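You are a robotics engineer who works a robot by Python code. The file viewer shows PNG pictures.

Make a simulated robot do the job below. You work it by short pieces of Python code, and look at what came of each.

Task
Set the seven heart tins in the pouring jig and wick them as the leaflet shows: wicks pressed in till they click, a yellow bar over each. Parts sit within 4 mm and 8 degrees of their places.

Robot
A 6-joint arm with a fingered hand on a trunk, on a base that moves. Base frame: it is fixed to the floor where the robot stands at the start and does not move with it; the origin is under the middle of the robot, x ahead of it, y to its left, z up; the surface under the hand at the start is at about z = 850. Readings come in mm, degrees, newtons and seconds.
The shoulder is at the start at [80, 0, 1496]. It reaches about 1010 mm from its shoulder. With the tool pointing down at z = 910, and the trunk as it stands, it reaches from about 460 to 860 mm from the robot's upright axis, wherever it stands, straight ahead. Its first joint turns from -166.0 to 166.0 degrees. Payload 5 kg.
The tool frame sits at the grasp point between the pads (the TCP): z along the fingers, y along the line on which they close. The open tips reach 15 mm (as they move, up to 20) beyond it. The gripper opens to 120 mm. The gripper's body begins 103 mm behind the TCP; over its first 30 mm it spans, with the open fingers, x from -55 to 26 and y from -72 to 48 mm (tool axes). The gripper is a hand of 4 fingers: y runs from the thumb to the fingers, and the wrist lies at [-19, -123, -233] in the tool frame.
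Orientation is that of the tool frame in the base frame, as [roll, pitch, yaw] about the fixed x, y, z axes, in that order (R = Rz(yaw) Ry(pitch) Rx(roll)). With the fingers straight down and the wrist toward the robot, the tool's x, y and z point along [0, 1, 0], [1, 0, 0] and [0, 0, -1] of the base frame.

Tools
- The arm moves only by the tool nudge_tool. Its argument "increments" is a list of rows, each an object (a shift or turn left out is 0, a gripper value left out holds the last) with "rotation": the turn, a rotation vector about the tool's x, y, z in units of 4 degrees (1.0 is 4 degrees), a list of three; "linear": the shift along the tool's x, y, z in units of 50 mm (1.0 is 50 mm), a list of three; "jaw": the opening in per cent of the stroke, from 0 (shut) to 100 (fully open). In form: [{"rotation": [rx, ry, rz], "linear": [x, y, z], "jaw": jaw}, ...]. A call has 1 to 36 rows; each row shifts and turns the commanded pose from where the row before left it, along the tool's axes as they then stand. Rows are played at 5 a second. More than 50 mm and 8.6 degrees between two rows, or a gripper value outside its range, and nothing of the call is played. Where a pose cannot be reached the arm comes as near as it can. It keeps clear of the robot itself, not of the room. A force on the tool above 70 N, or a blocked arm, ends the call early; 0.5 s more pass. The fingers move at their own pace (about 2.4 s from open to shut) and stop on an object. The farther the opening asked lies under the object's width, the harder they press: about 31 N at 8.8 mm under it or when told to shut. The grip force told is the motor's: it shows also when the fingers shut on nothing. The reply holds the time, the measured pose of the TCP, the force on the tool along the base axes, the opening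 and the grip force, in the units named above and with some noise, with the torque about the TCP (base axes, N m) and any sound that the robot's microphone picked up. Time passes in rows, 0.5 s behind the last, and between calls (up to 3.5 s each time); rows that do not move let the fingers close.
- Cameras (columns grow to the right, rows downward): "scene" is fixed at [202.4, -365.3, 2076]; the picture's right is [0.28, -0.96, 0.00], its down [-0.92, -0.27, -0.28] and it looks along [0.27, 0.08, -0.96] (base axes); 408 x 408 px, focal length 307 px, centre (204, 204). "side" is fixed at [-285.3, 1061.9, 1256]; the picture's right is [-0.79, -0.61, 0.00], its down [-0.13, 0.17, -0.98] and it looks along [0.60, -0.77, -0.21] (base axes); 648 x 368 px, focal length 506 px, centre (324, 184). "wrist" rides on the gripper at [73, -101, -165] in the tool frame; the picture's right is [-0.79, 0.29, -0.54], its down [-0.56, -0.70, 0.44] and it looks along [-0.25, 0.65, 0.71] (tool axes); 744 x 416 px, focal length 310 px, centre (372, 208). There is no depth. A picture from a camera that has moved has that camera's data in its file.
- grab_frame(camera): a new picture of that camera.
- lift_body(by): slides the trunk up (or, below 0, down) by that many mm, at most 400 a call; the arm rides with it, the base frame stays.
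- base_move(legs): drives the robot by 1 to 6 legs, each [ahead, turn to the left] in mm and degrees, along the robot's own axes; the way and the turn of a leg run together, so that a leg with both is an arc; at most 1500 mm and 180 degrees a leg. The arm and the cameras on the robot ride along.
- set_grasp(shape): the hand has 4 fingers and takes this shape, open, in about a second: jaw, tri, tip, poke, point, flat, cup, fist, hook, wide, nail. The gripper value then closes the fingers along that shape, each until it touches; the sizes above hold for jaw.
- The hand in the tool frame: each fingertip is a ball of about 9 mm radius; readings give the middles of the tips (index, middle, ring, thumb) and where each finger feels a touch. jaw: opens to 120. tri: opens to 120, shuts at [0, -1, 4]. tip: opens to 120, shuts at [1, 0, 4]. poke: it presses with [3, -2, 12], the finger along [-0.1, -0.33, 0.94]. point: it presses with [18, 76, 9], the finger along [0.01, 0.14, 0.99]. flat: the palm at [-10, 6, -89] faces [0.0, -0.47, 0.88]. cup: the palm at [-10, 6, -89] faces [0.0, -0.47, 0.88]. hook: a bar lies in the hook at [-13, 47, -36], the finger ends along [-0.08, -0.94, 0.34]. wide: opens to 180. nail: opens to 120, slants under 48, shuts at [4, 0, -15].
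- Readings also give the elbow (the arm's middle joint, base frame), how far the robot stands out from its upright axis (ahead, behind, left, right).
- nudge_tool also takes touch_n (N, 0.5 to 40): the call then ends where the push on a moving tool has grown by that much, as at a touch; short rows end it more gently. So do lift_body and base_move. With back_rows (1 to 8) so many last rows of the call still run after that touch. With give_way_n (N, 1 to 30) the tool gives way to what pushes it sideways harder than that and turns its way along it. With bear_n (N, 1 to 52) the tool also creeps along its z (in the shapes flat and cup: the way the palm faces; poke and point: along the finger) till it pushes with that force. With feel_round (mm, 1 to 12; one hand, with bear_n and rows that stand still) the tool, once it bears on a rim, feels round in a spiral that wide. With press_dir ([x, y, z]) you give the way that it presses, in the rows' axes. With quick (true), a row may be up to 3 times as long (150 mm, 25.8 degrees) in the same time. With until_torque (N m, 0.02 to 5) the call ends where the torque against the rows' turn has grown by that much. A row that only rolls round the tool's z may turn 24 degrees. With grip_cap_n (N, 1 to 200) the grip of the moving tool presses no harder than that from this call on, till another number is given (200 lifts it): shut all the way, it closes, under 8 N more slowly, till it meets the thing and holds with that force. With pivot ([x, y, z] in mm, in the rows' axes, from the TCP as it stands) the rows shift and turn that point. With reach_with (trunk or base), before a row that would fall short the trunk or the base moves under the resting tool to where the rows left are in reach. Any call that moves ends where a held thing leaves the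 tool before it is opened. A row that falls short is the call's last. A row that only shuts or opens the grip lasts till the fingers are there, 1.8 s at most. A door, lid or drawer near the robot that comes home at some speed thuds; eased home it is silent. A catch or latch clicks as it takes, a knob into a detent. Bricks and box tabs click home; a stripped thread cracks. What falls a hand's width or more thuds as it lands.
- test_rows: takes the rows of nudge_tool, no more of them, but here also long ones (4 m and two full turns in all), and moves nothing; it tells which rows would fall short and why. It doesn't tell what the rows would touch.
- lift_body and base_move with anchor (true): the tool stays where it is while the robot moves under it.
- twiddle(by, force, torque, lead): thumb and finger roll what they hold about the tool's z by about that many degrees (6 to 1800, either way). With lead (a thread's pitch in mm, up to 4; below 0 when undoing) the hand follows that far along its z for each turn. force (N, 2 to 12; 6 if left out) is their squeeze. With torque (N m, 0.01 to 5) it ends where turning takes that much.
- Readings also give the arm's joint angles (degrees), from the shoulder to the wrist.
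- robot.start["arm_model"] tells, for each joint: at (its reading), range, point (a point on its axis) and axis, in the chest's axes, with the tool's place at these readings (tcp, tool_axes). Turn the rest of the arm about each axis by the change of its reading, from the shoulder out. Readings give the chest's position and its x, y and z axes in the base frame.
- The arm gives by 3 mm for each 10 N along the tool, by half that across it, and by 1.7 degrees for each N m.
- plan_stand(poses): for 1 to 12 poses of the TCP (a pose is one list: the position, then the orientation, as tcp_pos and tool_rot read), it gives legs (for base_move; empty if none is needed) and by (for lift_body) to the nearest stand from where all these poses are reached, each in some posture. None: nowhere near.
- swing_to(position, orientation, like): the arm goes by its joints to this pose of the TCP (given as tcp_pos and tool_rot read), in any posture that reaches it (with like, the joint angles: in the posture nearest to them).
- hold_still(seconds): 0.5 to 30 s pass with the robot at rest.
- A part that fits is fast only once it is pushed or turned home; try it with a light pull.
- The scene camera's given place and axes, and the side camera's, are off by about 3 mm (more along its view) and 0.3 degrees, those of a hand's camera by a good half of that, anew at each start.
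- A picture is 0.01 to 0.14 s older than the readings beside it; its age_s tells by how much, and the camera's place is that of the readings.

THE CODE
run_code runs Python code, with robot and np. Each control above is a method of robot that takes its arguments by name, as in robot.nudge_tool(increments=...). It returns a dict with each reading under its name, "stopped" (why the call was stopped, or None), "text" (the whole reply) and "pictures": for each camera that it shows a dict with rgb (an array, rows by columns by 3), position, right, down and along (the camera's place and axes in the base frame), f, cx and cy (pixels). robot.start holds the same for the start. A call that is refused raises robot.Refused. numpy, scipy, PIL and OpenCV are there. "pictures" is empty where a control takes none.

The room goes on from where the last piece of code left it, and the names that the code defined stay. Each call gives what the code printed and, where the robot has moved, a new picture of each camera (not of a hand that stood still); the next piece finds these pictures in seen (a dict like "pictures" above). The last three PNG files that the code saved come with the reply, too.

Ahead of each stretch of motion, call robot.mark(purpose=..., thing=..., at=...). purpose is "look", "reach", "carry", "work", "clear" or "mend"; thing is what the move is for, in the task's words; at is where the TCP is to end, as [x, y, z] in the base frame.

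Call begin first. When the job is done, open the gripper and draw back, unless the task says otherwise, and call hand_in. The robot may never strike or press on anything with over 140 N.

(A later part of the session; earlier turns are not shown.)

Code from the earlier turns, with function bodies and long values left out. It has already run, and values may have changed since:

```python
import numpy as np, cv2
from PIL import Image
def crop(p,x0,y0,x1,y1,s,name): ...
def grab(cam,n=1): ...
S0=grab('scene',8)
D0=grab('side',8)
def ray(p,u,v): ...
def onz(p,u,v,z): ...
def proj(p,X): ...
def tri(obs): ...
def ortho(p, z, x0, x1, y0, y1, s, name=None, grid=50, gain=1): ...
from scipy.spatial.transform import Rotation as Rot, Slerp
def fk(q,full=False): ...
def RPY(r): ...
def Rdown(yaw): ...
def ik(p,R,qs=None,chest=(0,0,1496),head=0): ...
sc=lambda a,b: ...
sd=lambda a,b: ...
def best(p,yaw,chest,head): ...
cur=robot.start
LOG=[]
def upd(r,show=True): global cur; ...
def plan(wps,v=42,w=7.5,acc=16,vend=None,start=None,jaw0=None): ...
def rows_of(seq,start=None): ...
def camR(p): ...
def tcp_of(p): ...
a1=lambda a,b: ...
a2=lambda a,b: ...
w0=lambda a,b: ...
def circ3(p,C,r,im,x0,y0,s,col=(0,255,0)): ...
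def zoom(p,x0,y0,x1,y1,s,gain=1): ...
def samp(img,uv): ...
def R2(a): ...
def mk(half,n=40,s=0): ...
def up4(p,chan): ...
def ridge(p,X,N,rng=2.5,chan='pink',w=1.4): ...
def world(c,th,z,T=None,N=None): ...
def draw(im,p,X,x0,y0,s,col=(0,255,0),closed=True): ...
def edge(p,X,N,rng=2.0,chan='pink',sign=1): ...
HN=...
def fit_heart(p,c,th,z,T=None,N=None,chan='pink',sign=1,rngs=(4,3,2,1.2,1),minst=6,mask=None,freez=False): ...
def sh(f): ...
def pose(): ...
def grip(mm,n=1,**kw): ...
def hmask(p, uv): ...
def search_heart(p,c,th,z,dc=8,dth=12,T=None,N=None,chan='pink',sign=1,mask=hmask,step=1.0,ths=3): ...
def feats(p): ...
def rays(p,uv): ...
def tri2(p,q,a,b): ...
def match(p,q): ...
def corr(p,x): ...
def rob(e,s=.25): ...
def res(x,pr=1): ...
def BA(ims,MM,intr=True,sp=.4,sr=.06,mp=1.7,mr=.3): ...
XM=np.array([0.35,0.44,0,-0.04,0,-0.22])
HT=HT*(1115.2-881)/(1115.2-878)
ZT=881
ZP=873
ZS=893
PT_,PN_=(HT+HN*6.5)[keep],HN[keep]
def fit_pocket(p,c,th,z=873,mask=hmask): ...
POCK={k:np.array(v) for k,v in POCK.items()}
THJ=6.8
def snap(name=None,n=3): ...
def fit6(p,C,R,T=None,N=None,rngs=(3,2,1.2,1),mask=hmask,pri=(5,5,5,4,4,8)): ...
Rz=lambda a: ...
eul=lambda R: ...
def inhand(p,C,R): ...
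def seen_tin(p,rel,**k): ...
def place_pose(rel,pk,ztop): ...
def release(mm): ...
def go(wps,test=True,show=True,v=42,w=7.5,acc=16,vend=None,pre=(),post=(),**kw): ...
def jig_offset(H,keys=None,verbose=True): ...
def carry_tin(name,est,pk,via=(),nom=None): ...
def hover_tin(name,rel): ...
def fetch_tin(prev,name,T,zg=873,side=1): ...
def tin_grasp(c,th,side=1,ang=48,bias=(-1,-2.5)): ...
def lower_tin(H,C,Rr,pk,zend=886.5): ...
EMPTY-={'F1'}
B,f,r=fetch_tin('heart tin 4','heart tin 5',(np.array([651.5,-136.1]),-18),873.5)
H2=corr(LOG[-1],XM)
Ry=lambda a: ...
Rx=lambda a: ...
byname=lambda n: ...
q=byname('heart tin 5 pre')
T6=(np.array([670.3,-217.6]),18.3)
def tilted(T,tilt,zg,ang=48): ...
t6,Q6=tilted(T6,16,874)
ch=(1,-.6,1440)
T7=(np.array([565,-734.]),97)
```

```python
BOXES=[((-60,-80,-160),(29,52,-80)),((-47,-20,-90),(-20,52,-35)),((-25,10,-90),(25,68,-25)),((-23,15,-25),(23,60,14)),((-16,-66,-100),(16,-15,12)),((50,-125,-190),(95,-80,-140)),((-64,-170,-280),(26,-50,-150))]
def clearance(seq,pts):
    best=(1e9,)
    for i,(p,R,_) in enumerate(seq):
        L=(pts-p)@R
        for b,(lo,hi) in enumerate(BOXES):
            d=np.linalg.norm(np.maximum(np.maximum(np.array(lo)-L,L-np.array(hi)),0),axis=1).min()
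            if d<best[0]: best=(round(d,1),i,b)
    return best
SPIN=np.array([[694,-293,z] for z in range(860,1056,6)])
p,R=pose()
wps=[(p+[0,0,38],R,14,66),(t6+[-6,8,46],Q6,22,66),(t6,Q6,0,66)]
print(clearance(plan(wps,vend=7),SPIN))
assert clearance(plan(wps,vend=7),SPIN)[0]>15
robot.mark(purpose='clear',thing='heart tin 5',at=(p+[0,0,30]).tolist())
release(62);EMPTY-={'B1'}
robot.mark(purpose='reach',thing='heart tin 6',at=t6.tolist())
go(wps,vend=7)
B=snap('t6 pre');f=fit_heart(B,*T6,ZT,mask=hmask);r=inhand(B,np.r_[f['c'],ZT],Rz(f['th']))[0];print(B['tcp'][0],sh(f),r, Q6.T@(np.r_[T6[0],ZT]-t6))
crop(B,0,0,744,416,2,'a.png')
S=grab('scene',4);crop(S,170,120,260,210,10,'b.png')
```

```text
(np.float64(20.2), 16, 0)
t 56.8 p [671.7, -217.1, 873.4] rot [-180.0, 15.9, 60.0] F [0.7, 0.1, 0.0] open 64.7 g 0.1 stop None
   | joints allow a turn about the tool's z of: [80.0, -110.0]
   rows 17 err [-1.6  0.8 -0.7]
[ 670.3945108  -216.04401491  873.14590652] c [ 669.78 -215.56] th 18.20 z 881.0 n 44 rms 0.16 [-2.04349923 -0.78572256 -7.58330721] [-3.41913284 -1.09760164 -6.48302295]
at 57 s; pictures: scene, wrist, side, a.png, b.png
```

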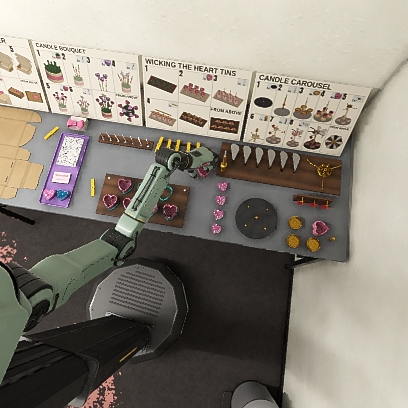

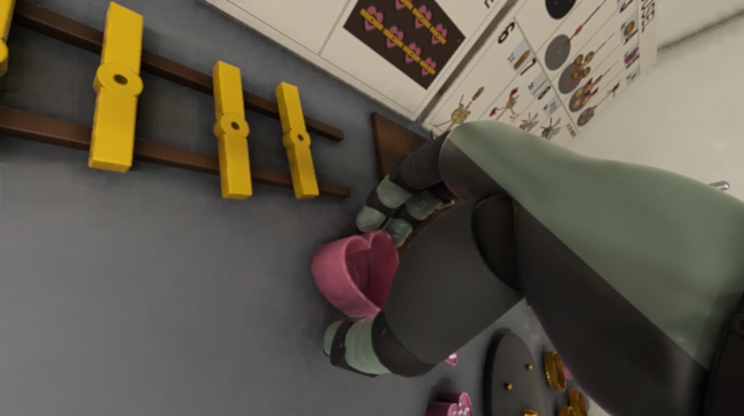

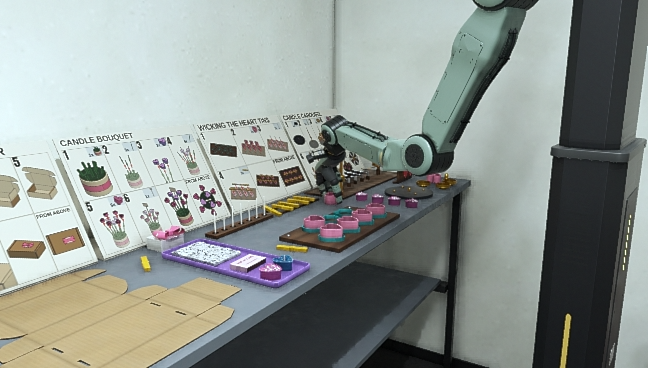

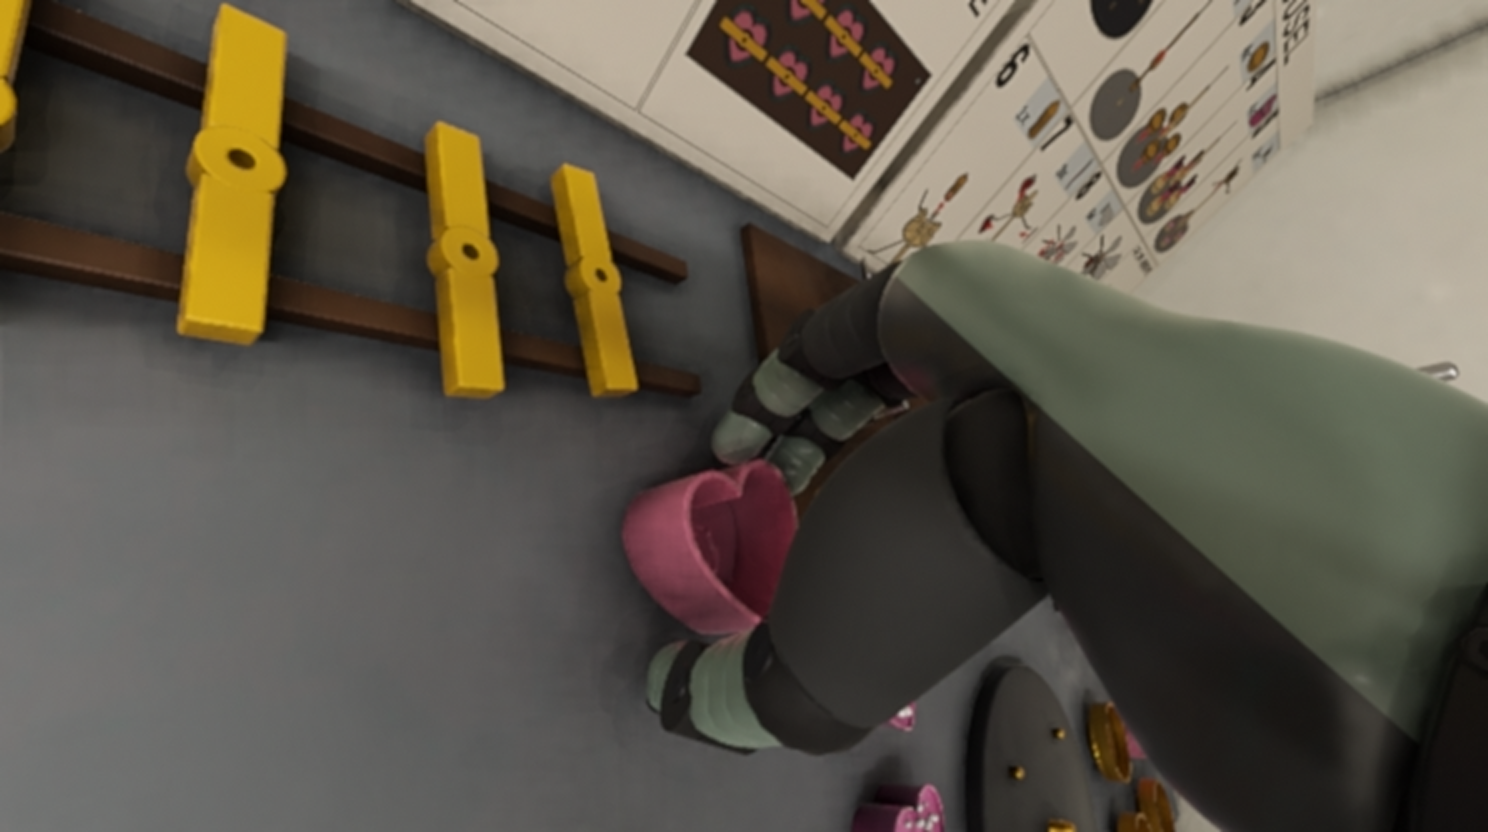

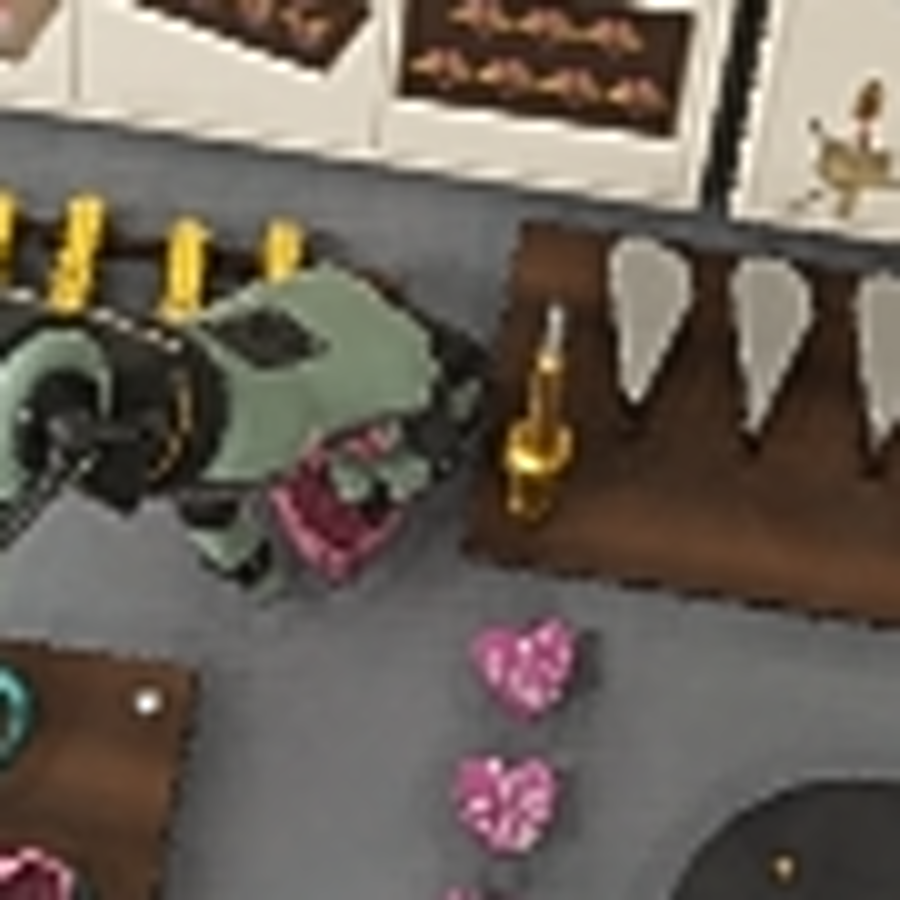

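```python
H,C,Rr,n,e=carry_tin('heart tin 6',(f['c'],f['th']),'B2')
print(jig_offset(H,['B2','B3']))
for k in ('F1','F2','F3','F4','B1'):
    uv=proj(H,world(POCK[k],THJ,ZS)[0]);vis=(hmask(H,uv)&(uv[:,0]>3)&(uv[:,0]<741)&(uv[:,1]>3)&(uv[:,1]<413)).sum()
    if vis>25: f_=fit_heart(H,POCK[k],THJ,ZS,mask=hmask);print(k,np.round(f_['c']-POCK[k],2),sh(f_))
im=zoom(H,270,200,420,350,6,1.3);draw(im,H,np.c_[HT,0*HT[:,0]]@Rr.T+C,270,200,6);draw(im,H,world(POCK['B2'],THJ,ZP,PT_,PN_)[0],270,200,6,(255,0,0));Image.fromarray(im).save('a.png')
```

```text
t 58.3 p [671.7, -217.0, 873.5] rot [-180.0, 15.9, 60.0] F [0.3, -0.1, -1.2] open 43.5 g 20.1 stop None
   | mean force: [-0.07, 0.04, 0.02]
   | touch: [[10.4, 24.4, 5.7], [-8.8, 24.5, 4.0], -, [-0.7, -26.2, 2.8]]
   | joints allow a turn about the tool's z of: [80.0, -110.0]
[[11.5, 30.0, 4.6], [-11.7, 30.2, 3.9], [-32.7, -8.2, -69.5], [0.1, -33.0, 3.3]]
c [ 672.43 -217.63] th 16.20 z 881.0 n 11 rms 0.18 rel [-2.57574968  2.64371923 -7.46219011]
t 60.9 p [515.9, -7.3, 909.6] rot [-179.8, 16.0, 50.7] F [0.2, -0.3, -1.0] open 41.2 g 20.0 stop None
   | touch: [[9.9, 23.8, 6.0], [-9.5, 24.6, 4.2], -, [1.2, -25.4, 4.1]]
   | joints allow a turn about the tool's z of: [30.0, -110.0]
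   rows 11 err [-0.8 -2.   0.8]
tin [519.42876735  -8.09362487 916.20069304] [  4.1 -16.6   3.7] 14 0.21559948895751754 rel [-0.27611705  3.68977105 -7.46509679] [[11.4, 28.0, 4.9], [-11.5, 27.5, 3.9], [-33.2, -5.5, -77.3], [1.2, -31.3, 3.9]]
    B2 [1.09 2.48] 6.3 39 0.11
    B3 [129.51 -83.25] 567.1 0 0.0
[1.08815048 2.48318933]
F2 [1.25 1.9 ] c [438.05  26.7 ] th 8.04 z 893.0 n 34 rms 0.16
B1 [1.21 2.45] c [509.61  76.65] th 8.26 z 893.0 n 78 rms 0.22
at 61 s; pictures: scene, wrist, side, a.png
```

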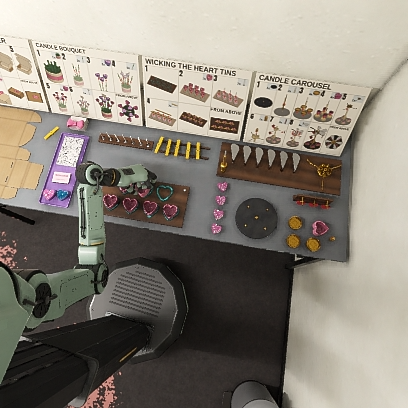

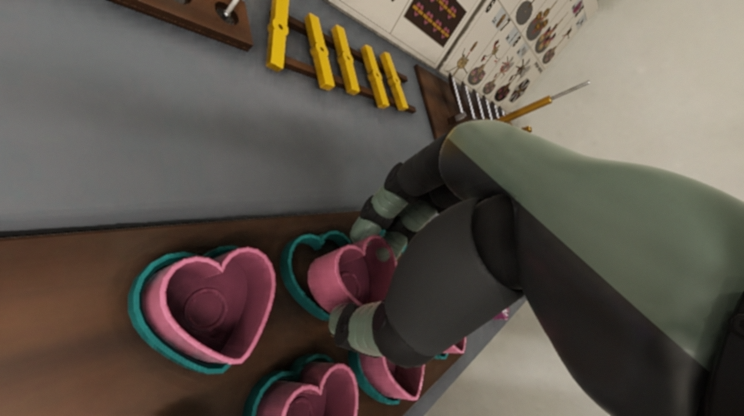

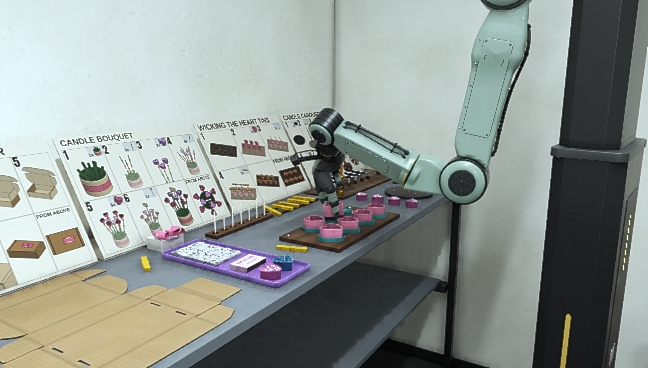

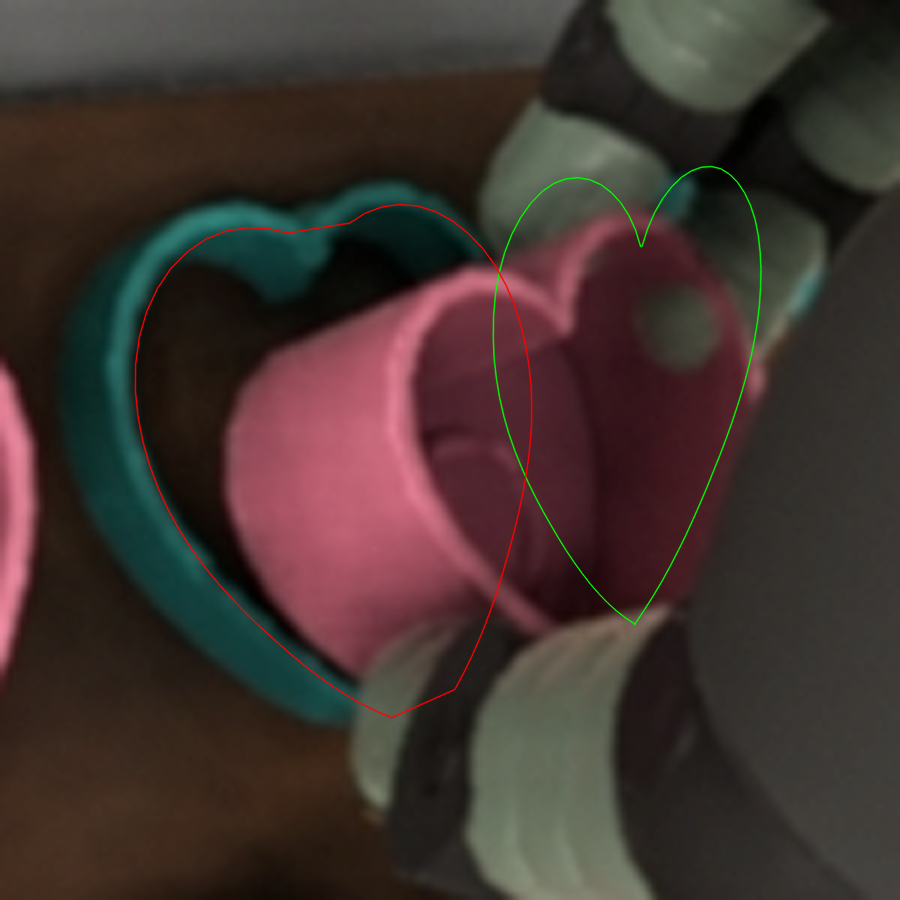

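```python
def robust_tin(H,rel,dc=7):
    t,Q=H['tcp'];C0_=t+Q@rel[0];th=eul(Q@rel[1])[2]
    s,c,th=search_heart(H,C0_[:2],th,C0_[2],dc,9,step=.7,ths=1.5)
    C,R,n,e=fit6(H,np.r_[c,C0_[2]],Rz(th),rngs=(1.5,1.2,1,1),pri=(3,3,1.5,2.5,2.5,4));return C,R,n,e
B=byname('t6 pre');f=fit_heart(B,*T6,ZT,mask=hmask);rel=inhand(B,np.r_[f['c'],ZT],Rz(f['th']))
C,Rr,n,e=robust_tin(H,rel);print(C,eul(Rr),n,e,inhand(H,C,Rr)[0])
im=zoom(H,270,200,420,350,6,1.3);draw(im,H,np.c_[HT,0*HT[:,0]]@Rr.T+C,270,200,6);draw(im,H,np.c_[HT+2.5*HN,0*HT[:,0]-30]@Rr.T+C,270,200,6,(255,255,0));Image.fromarray(im).save('a.png')
```

```text
[510.96081179  -3.42776378 917.09865938] [-2.8  5.4 14.3] 41 0.10526384259888724 [-2.20420081 -5.81938661 -7.82060977]
at 61 s; pictures: a.png
```

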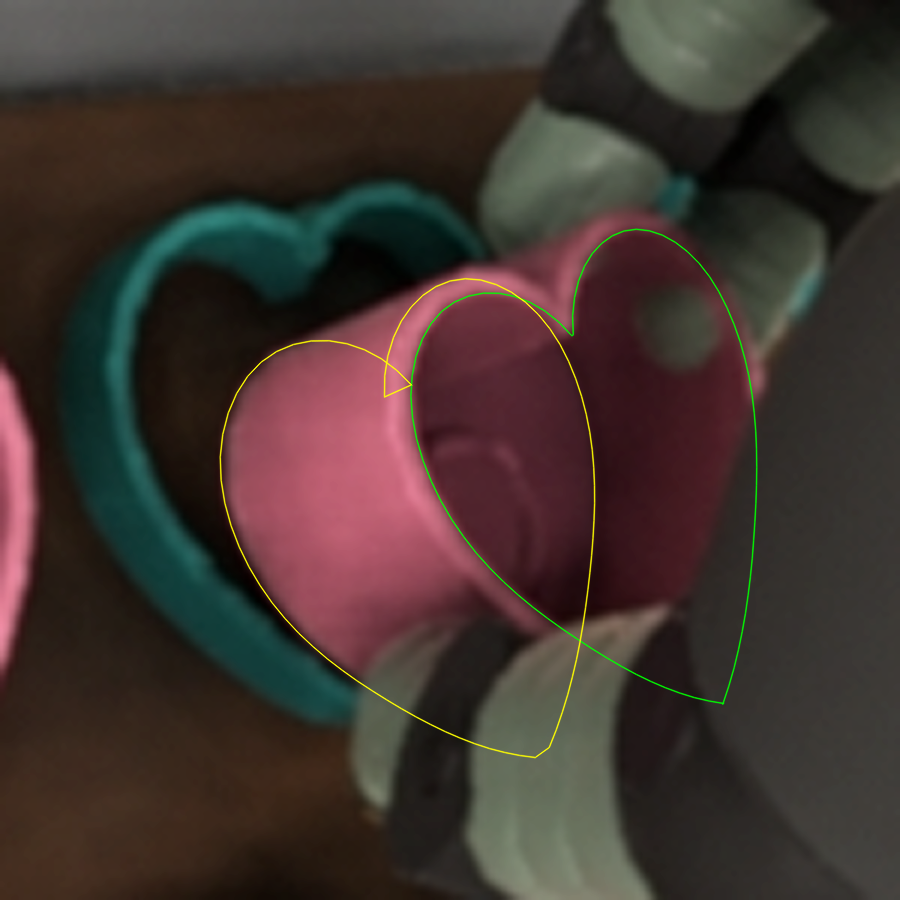

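```python
def align_tin(H,C,Rr,tg,ztop):
    p,R=H['tcp'];dR=Rz(THJ)@Rr.T;return np.r_[tg,ztop]+dR@(p-C),dR@R
tg=POCK['B2']+[1.15,2.4]
t,Q=align_tin(H,C,Rr,tg,909);rel=inhand(H,C,Rr)
go([(t,Q,0)],v=8,w=4,acc=6)
H=snap('t6 hover2',2);C,Rr,n,e=robust_tin(H,rel,4);print(C,eul(Rr),n,e,inhand(H,C,Rr)[0])
off=jig_offset(H,['B2']);f_=fit_heart(H,POCK['B1']+off,THJ,ZS,mask=hmask);print(off,f_['c']-POCK['B1'])
if n>30 and e<.15:
    t,Q=align_tin(H,C,Rr,POCK['B2']+off,C[2]);print('corr',t-H['tcp'][0])
    if np.linalg.norm(t-H['tcp'][0])<4:
        go([(t+[0,0,-3],Q,2),(t+[0,0,ZS+.5-C[2]],Q,0)],v=6,w=2,acc=6,touch_n=4.5)
        H2=snap('t6 down',2);C2,R2_,n,e=robust_tin(H2,inhand(H,C,Rr),3);print(C2-np.r_[POCK['B2']+jig_offset(H2,['B2']),ZS],eul(R2_),n,e)
```

```text
t 62.2 p [525.4, -8.2, 900.0] rot [179.1, 9.8, 43.1] F [-0.4, 0.4, -0.3] open 41.2 g 19.6 stop None
   | touch: [[9.8, 23.9, 5.3], [-8.5, 24.6, 3.8], -, [0.2, -25.2, 3.5]]
   | joints allow a turn about the tool's z of: [30.0, -130.0]
   rows 4 err [-0.7  0.  -2.3]
[518.29354905  -3.61677525 907.91881017] [0.4 0.6 6.9] 44 0.10085372060275816 [-1.7755185  -6.67212493 -9.16391949]
    B2 [-0.16  2.21] 7.2 32 0.2
[0. 0.] [0.08908268 2.28901018]
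corr [-0.19582543 -3.53941527  0.08133368]
t 63.5 p [524.1, -9.6, 892.6] rot [178.4, 9.5, 43.0] F [1.5, 0.6, 0.5] open 40.8 g 19.8 stop stopped in row 4: the force on the tool changed by as much as was asked; the commanded pose now lies on the row's line, as far along as the tool got
   | touch: [[10.1, 24.2, 4.8], [-9.7, 23.9, 3.8], -, [-0.2, -25.7, 4.1]]
   | joints allow a turn about the tool's z of: [30.0, -130.0]
   | stopped in row 4: the force on the tool changed by as much as was asked; the commanded pose now lies on the row's line, as far along as the tool got
   rows 4 err [0.4 1.5 9.3]
    B2 [1.25 2.79] 7.2 30 0.21
[0.2115759  1.53913182 9.9643367 ] [-0.2  0.1  7.5] 46 0.11112148040976273
at 64 s; pictures: scene, wrist, side
```

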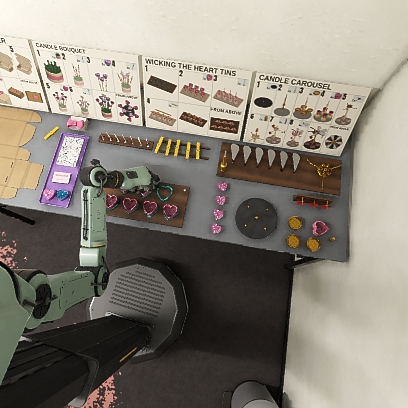

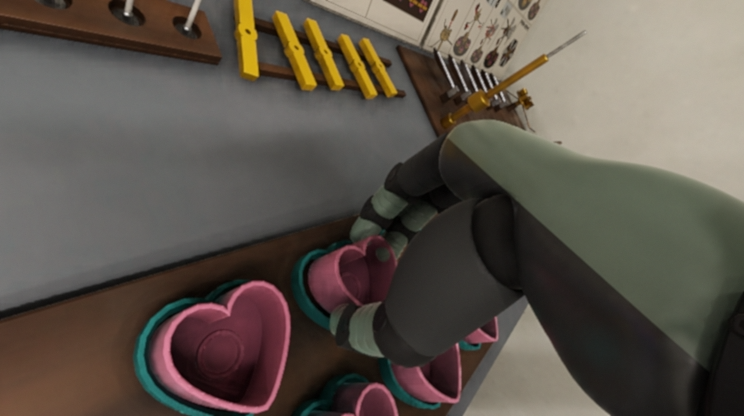

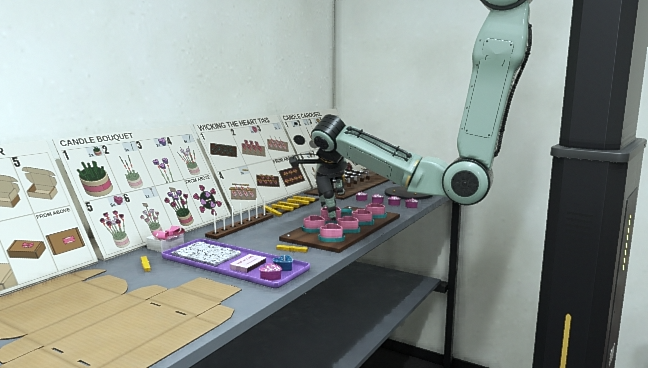

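```python
fb=fit_heart(H2,POCK['B1']+[1,2],THJ,ZS,mask=hmask);print(sh(fb),fb['c']-POCK['B1'],C2)
c,th,_,n,e=fit_pocket(H2,POCK['B2']+[1,2.5],THJ);print(c-POCK['B2'],th,n,e)
tg=POCK['B2']+(fb['c']-POCK['B1']+c-POCK['B2'])/2
t,Q=align_tin(H2,C2,R2_,tg,C2[2]);print('corr',t-H2['tcp'][0])
robot.mark(purpose='mend',thing='heart tin 6',at=(t-[0,0,8]).tolist())
go([(t+[0,0,.8],Q,.5),(t+[0,0,ZS+1-C2[2]],Q,0)],v=4,w=2,acc=4,touch_n=4.5)
H3=snap('t6 down2',2);C3,R3,n,e=robust_tin(H3,inhand(H2,C2,R2_),3);fb=fit_heart(H3,POCK['B1']+[1,2],THJ,ZS,mask=hmask)
print(C3-np.r_[POCK['B2']+fb['c']-POCK['B1'],ZS],eul(R3),n,e)
```

```text
c [509.04  76.59] th 7.86 z 893.0 n 67 rms 0.25 [0.63603925 2.39377789] [518.2115759   -5.56086818 902.9643367 ]
[1.23356595 2.70007706] 7.463867243019404 29 0.22310157386875623
corr [ 0.681895    0.98672695 -0.01141972]
t 64.8 p [525.3, -11.4, 891.0] rot [178.5, 9.5, 42.1] F [-0.9, 2.0, -1.0] open 40.6 g 19.9 stop stopped in row 4: the force on the tool changed by as much as was asked; the commanded pose now lies on the row's line, as far along as the tool got
   | touch: [[9.5, 24.6, 5.4], [-9.1, 24.4, 4.0], -, [0.0, -24.8, 3.9]]
   | joints allow a turn about the tool's z of: [30.0, -130.0]
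   | stopped in row 4: the force on the tool changed by as much as was asked; the commanded pose now lies on the row's line, as far along as the tool got
   rows 4 err [-0.8 -0.6  6.9]
[-0.23378287  0.55299549  8.70382199] [1.  0.1 6.7] 44 0.11137005707387924
at 65 s; pictures: scene, wrist, side
```

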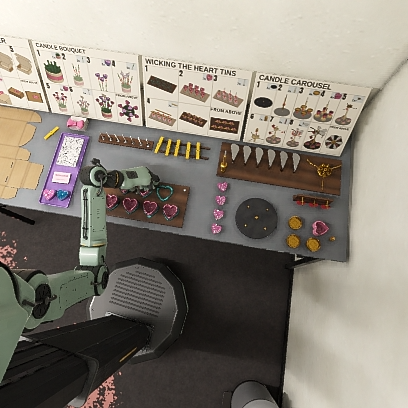

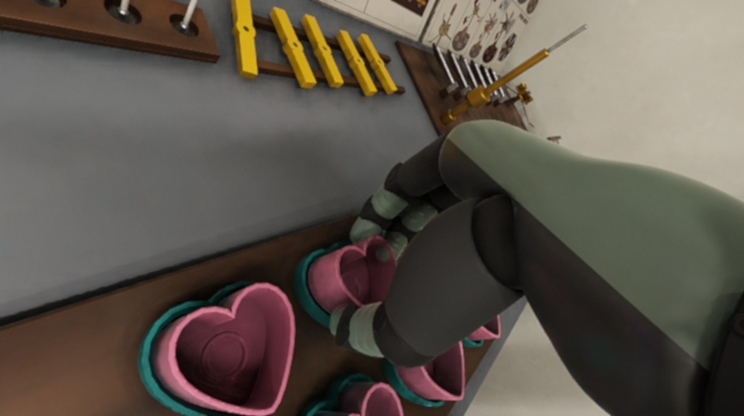

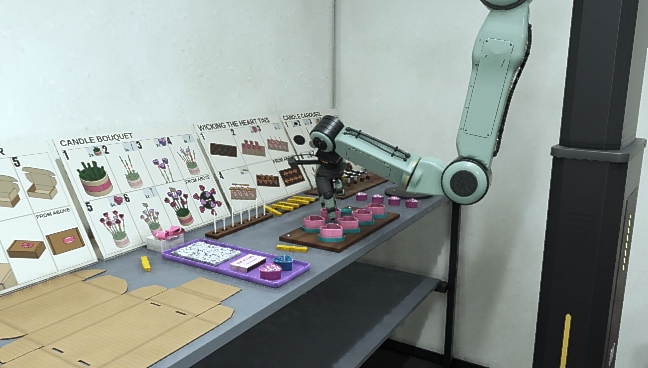

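```python
print(cur['text'])
H3=snap('t6 down2',4);off=fb['c']-POCK['B1']
im0=zoom(H3,280,215,410,345,6,1.7);im=im0.copy()
draw(im,H3,np.c_[HT,0*HT[:,0]]@R3.T+C3,280,215,6);draw(im,H3,np.c_[HT+2.5*HN,0*HT[:,0]-30]@R3.T+C3,280,215,6,(255,255,0));draw(im,H3,world(POCK['B2']+off,THJ,ZP,PT_,PN_)[0],280,215,6,(255,0,0))
Image.fromarray(np.hstack([im0,im])).save('a.png')
D=grab('side',6);crop(D,295,175,375,245,14,'b.png')
Image.fromarray(np.hstack([ortho(byname('heart tin 5 pre'),873,490,570,-130,-45,9,None,10,1.3),ortho(byname('t3 pre'),873,480,560,-50,35,9,None,10,1.3)])).save('c.png')
```

```text
clock: 64.8
tcp_pos: [525.3, -11.4, 891.0]
tool_rot: [178.5, 9.5, 42.1]
wrist_force: [-0.9, 2.0, -1.0]
ft_torque: [0.04, 0.02, 0.02]
opening: 40.6
grasp_force: 19.9
shape: tri
fingertips: [[11.4, 28.0, 4.9], [-11.5, 27.5, 3.9], [-33.2, -5.5, -77.3], [0.6, -32.5, 3.3]]
touch: [[9.5, 24.6, 5.4], [-9.1, 24.4, 4.0], -, [0.0, -24.8, 3.9]]
joint angles: [-14.7, 2.1, 0.0, 108.8, -38.1, -96.6, 49.9]
elbow: [132.0, 15.8, 1035.4]
joints allow a turn about the tool's z of: [30.0, -130.0]
trunk travel left (down, up): [-720.0, 120.0]
robot x, y, heading: [-0.0, 0.5, 0.1]
stands out: [587.0, 296.0, 338.0, 338.0]
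chest position: [-0.0, 1.0, 1441.5]
chest axes: [[1.0, 0.0001, 0.0001], [-0.0001, 1.0, -0.0004], [-0.0001, 0.0004, 1.0]]
stopped in row 4: the force on the tool changed by as much as was asked; the commanded pose now lies on the row's line, as far along as the tool got
at 65 s; pictures: a.png, b.png, c.png
```

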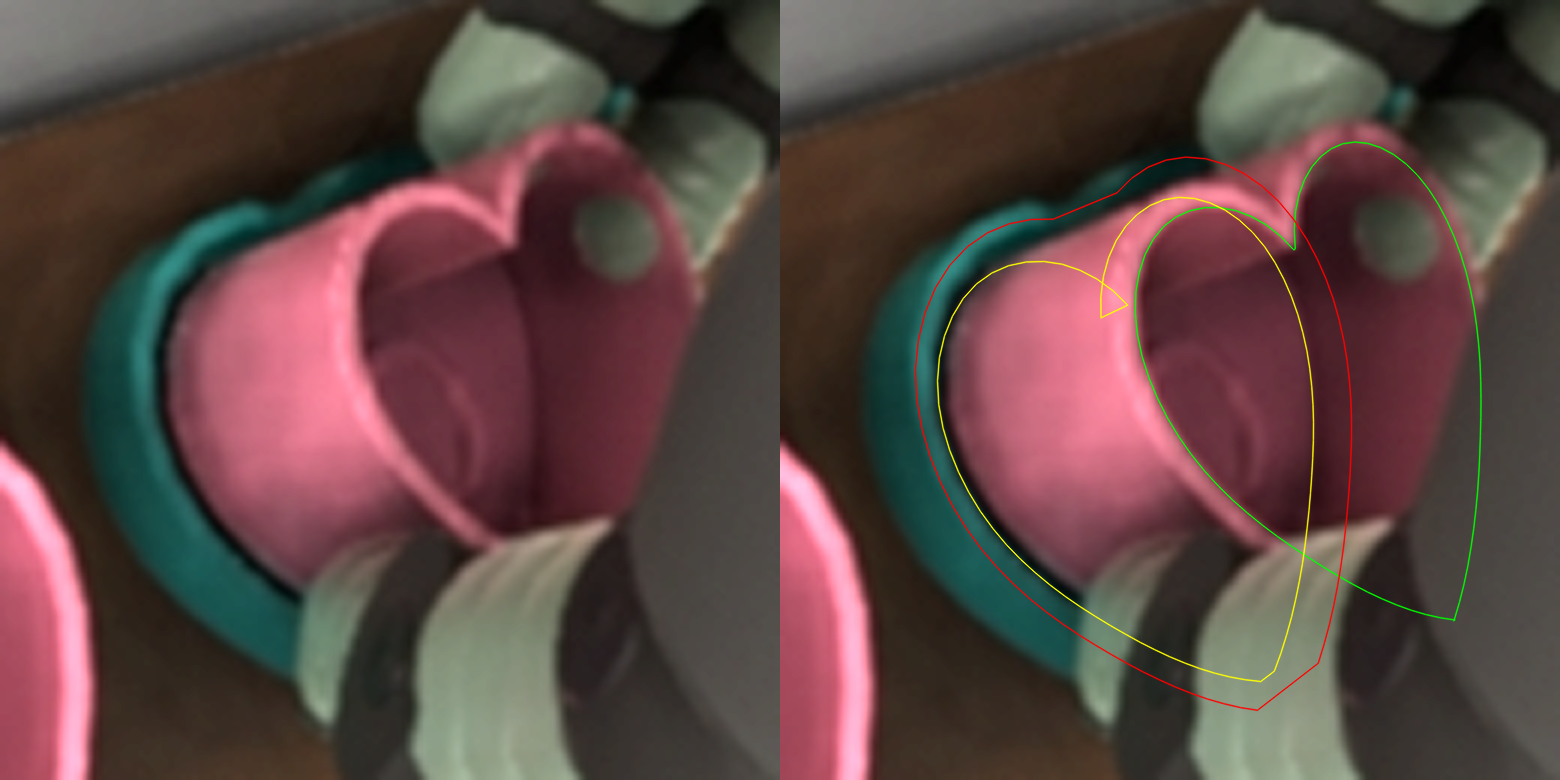

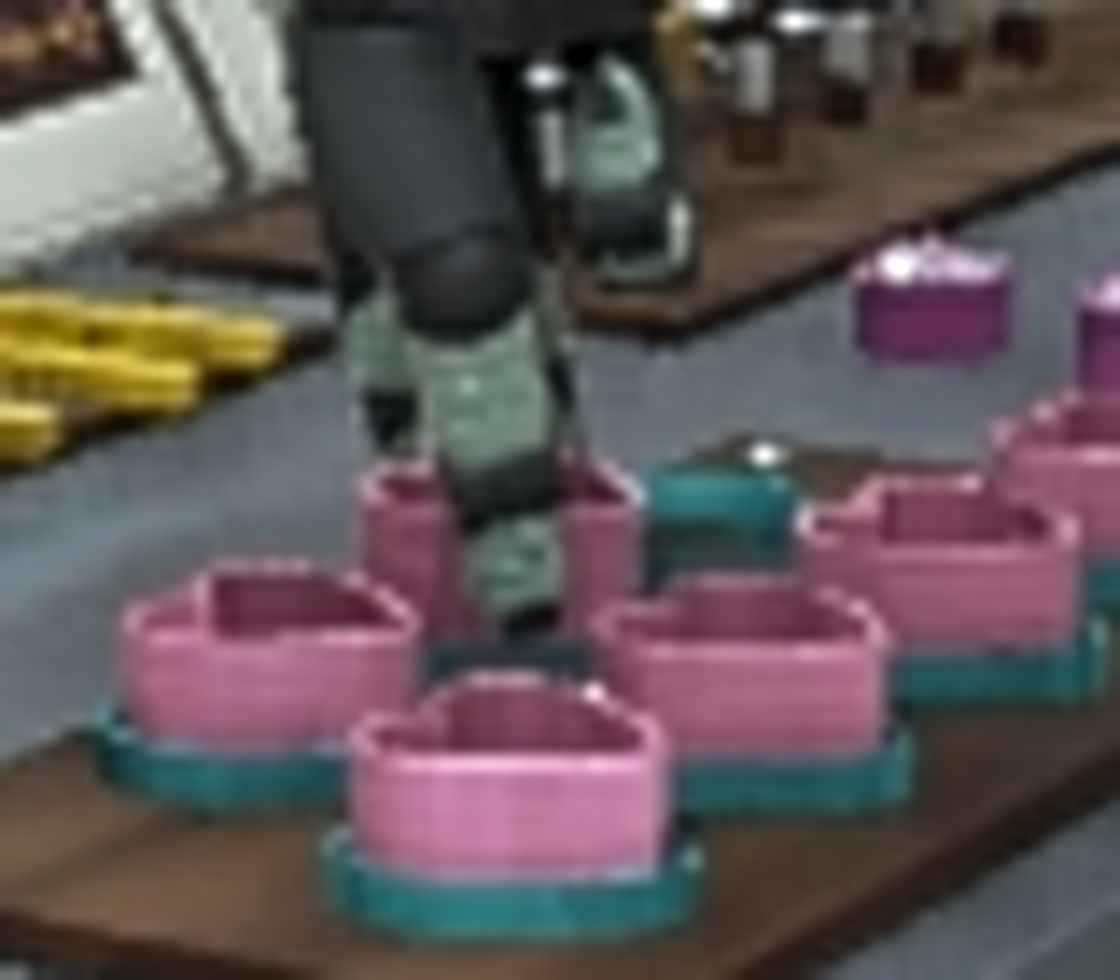

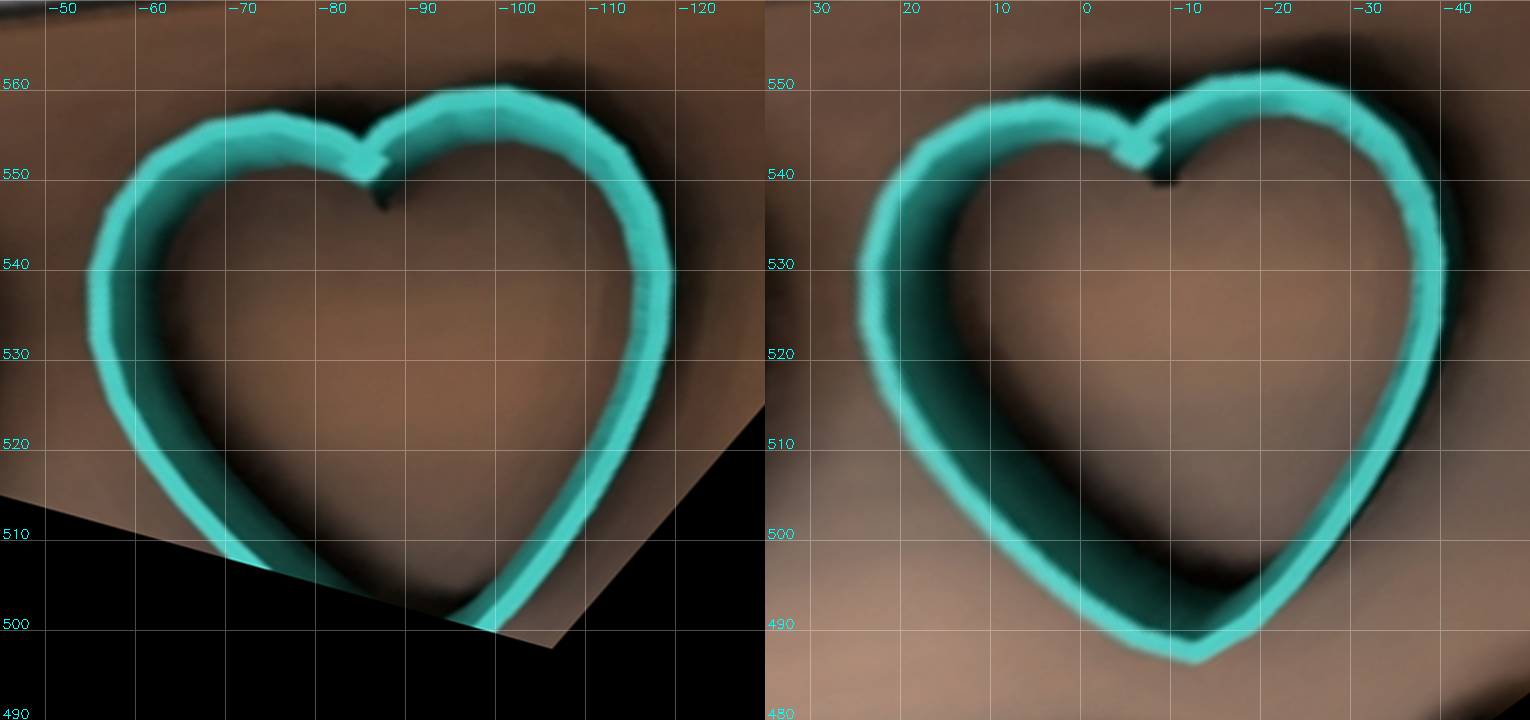

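```python
p,R=pose()
go([(p+[0,2,.6],R,.4),(p+[0,2,-6.5],R,0)],v=3,w=2,acc=4,touch_n=4.5)
H4=snap('t6 down3',2);C4,R4,n,e=robust_tin(H4,inhand(H3,C3,R3),3);fb=fit_heart(H4,POCK['B1']+[1,2],THJ,ZS,mask=hmask)
print(C4-np.r_[POCK['B2']+fb['c']-POCK['B1'],ZS],eul(R4),n,e)
crop(H4,280,215,410,345,6,'a.png')
```

```text
t 65.8 p [525.5, -8.4, 885.7] rot [178.2, 9.4, 42.0] F [1.0, -0.6, 2.1] open 40.6 g 19.4 stop None
   | touch: [[10.1, 24.5, 6.7], [-9.9, 23.9, 4.0], -, [0.3, -24.2, 4.9]]
   | joints allow a turn about the tool's z of: [30.0, -130.0]
   rows 4 err [ 2.1 -0.7  1.6]
[0.92230902 2.06715381 3.39447054] [ 0.1 -0.1  6.6] 43 0.09838087202684236
at 66 s; pictures: scene, wrist, side, a.png
```

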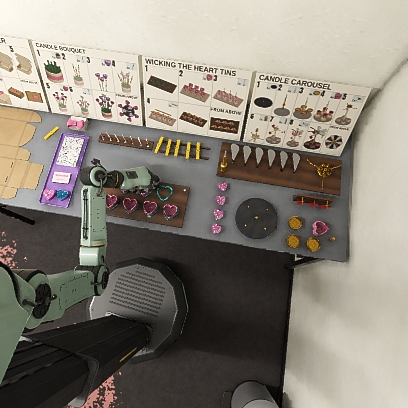

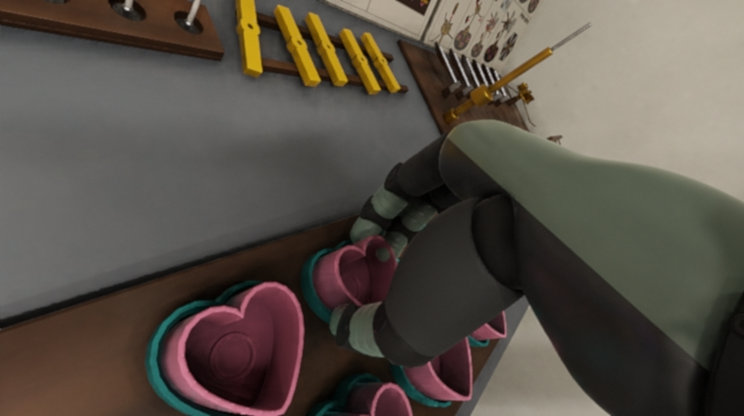

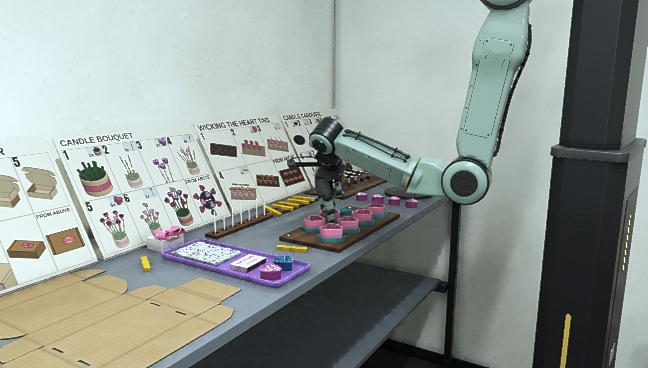

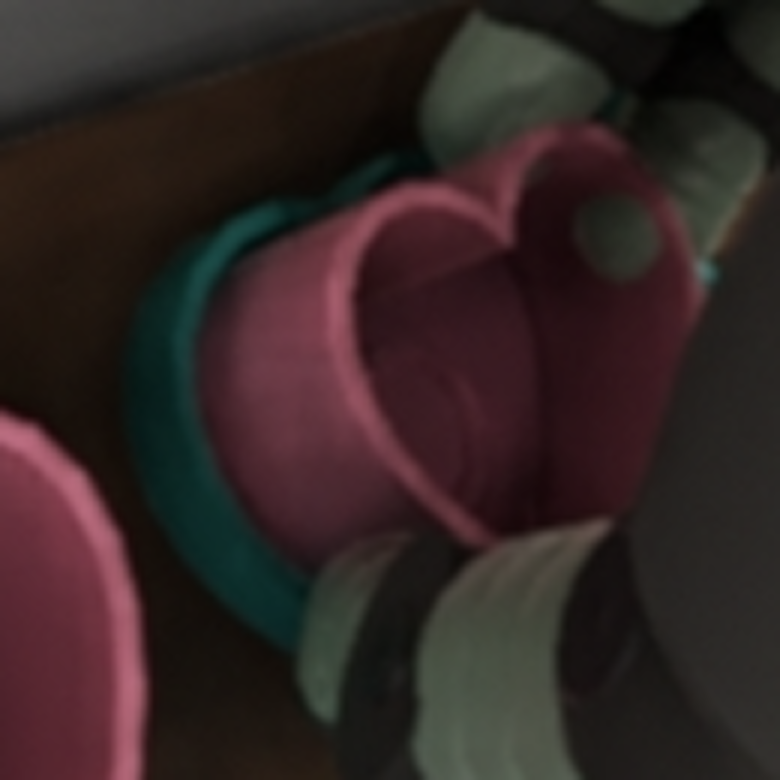

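```python
T7=(np.array([565,-734.]),97)
t7,Q7=tilted(T7,15,874,54);print(t7,eul(Q7),'wrist',np.round(t7+Q7@[-19,-123,-233]))
def tilt_at(pk,tilt,z,ang): return tilted((POCK[pk],THJ),tilt,z,ang)
mid=np.array([510,-330,965.])
for (bx,by,h) in [(9,-250,-88),(8,-230,-88),(9,-270,-88)]:
    ch=(bx,by,1441);a=np.degrees(np.arctan2(-787-by,439-bx))-h
    print(bx,by)
    for z in (0,60): q_,e,el=ik(t7+[0,0,z],Q7,[-a,30,0,50,35,-90,-90],ch,h);print('  T7',np.round(q_),round(e,1),np.round(el))
    for tilt in (15,9):
      for z in (887,935):
        t,Q=tilt_at('B3',tilt,z,54);q_,e,el=ik(t,Q,[-120,10,0,90,-35,-100,90],ch,h);print('  B3',tilt,z,np.round(q_),round(e,1),np.round(el))
qs=[40,10,0,100,20,-80,-30]
for (bx,by,h) in [(0,0,0),(0,0,-45),(0,0,-88),(4,-120,-88),(9,-250,-88)]:
    qs,e,el=ik(mid,Rdown(90),qs,(bx,by,1441),h);print('mid',np.round(qs),round(e,1),np.round(el))
print(robot.plan_stand(poses=[list(t7)+list(eul(Q7)),list(tilt_at('B3',12,890,54)[0])+list(eul(tilt_at('B3',12,890,54)[1]))])['text'])
ortho(S0,866,450,700,-880,-600,4,'a.png',20,1.2)
crop(D0,415,160,475,200,16,'b.png')
```

```text
[ 564.54180709 -731.96790535  873.84666622] [180.  15. 133.] wrist [ 446. -785. 1104.]
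9 -250
  T7 [ -42.   40.    0.   48.   38.  -76. -100.] 0.0 [ 213. -541. 1154.]
  T7 [-42.  39.   0.  59.  37. -85. -93.] 0.0 [ 210. -538. 1151.]
  B3 15 887 [-126.   32.    0.   65.  -40. -104.   72.] 0.0 [ 206. -179. 1114.]
  B3 15 935 [-126.   32.    0.   72.  -41. -110.   67.] 0.0 [ 209. -177. 1117.]
  B3 9 887 [-126.   27.    0.   73.  -39. -102.   74.] 0.0 [ 188. -194. 1098.]
  B3 9 935 [-126.   28.    0.   79.  -40. -108.   69.] 0.0 [ 192. -191. 1101.]
8 -230
  T7 [ -40.   44.    0.   41.   39.  -74. -103.] 0.0 [ 220. -539. 1175.]
  T7 [-40.  42.   0.  54.  37. -83. -96.] 0.0 [ 215. -533. 1166.]
  B3 15 887 [-124.   30.    0.   69.  -40. -104.   70.] 0.0 [ 200. -171. 1106.]
  B3 15 935 [-124.   30.    0.   75.  -41. -110.   65.] 0.0 [ 204. -169. 1109.]
  B3 9 887 [-124.   26.    0.   76.  -39. -102.   72.] 0.0 [ 182. -186. 1091.]
  B3 9 935 [-124.   27.    0.   82.  -40. -108.   67.] 0.0 [ 187. -182. 1095.]
9 -270
  T7 [-43.  37.   0.  54.  38. -77. -97.] 0.0 [ 206. -544. 1138.]
  T7 [-43.  37.   0.  64.  37. -86. -91.] 0.0 [ 205. -544. 1138.]
  B3 15 887 [-127.   34.    0.   62.  -39. -104.   75.] 0.0 [ 212. -186. 1124.]
  B3 15 935 [-127.   34.    0.   69.  -41. -110.   69.] 0.0 [ 213. -185. 1126.]
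  B3 9 887 [-127.   29.    0.   69.  -38. -102.   76.] 0.0 [ 193. -202. 1106.]
  B3 9 935 [-127.   30.    0.   76.  -40. -108.   71.] 0.0 [ 197. -199. 1109.]
mid [ 49.  16.   0. 104.  27. -93. -41.] 0.0 [ 180. -114. 1061.]
mid [ -3.  13.   0. 108.  24. -92. -34.] 0.0 [ 155. -144. 1054.]
mid [-53.  17.   0. 103.  20. -88. -30.] 0.0 [ 130. -169. 1063.]
mid [-67.   9.   0. 114.  13. -88. -18.] 0.0 [ 102. -237. 1045.]
mid [-85.   5.   0. 119.   2. -87.  -2.] 0.0 [  85. -334. 1039.]
legs: None
by: None
at 66 s; pictures: scene, wrist, side, a.png, b.png
```

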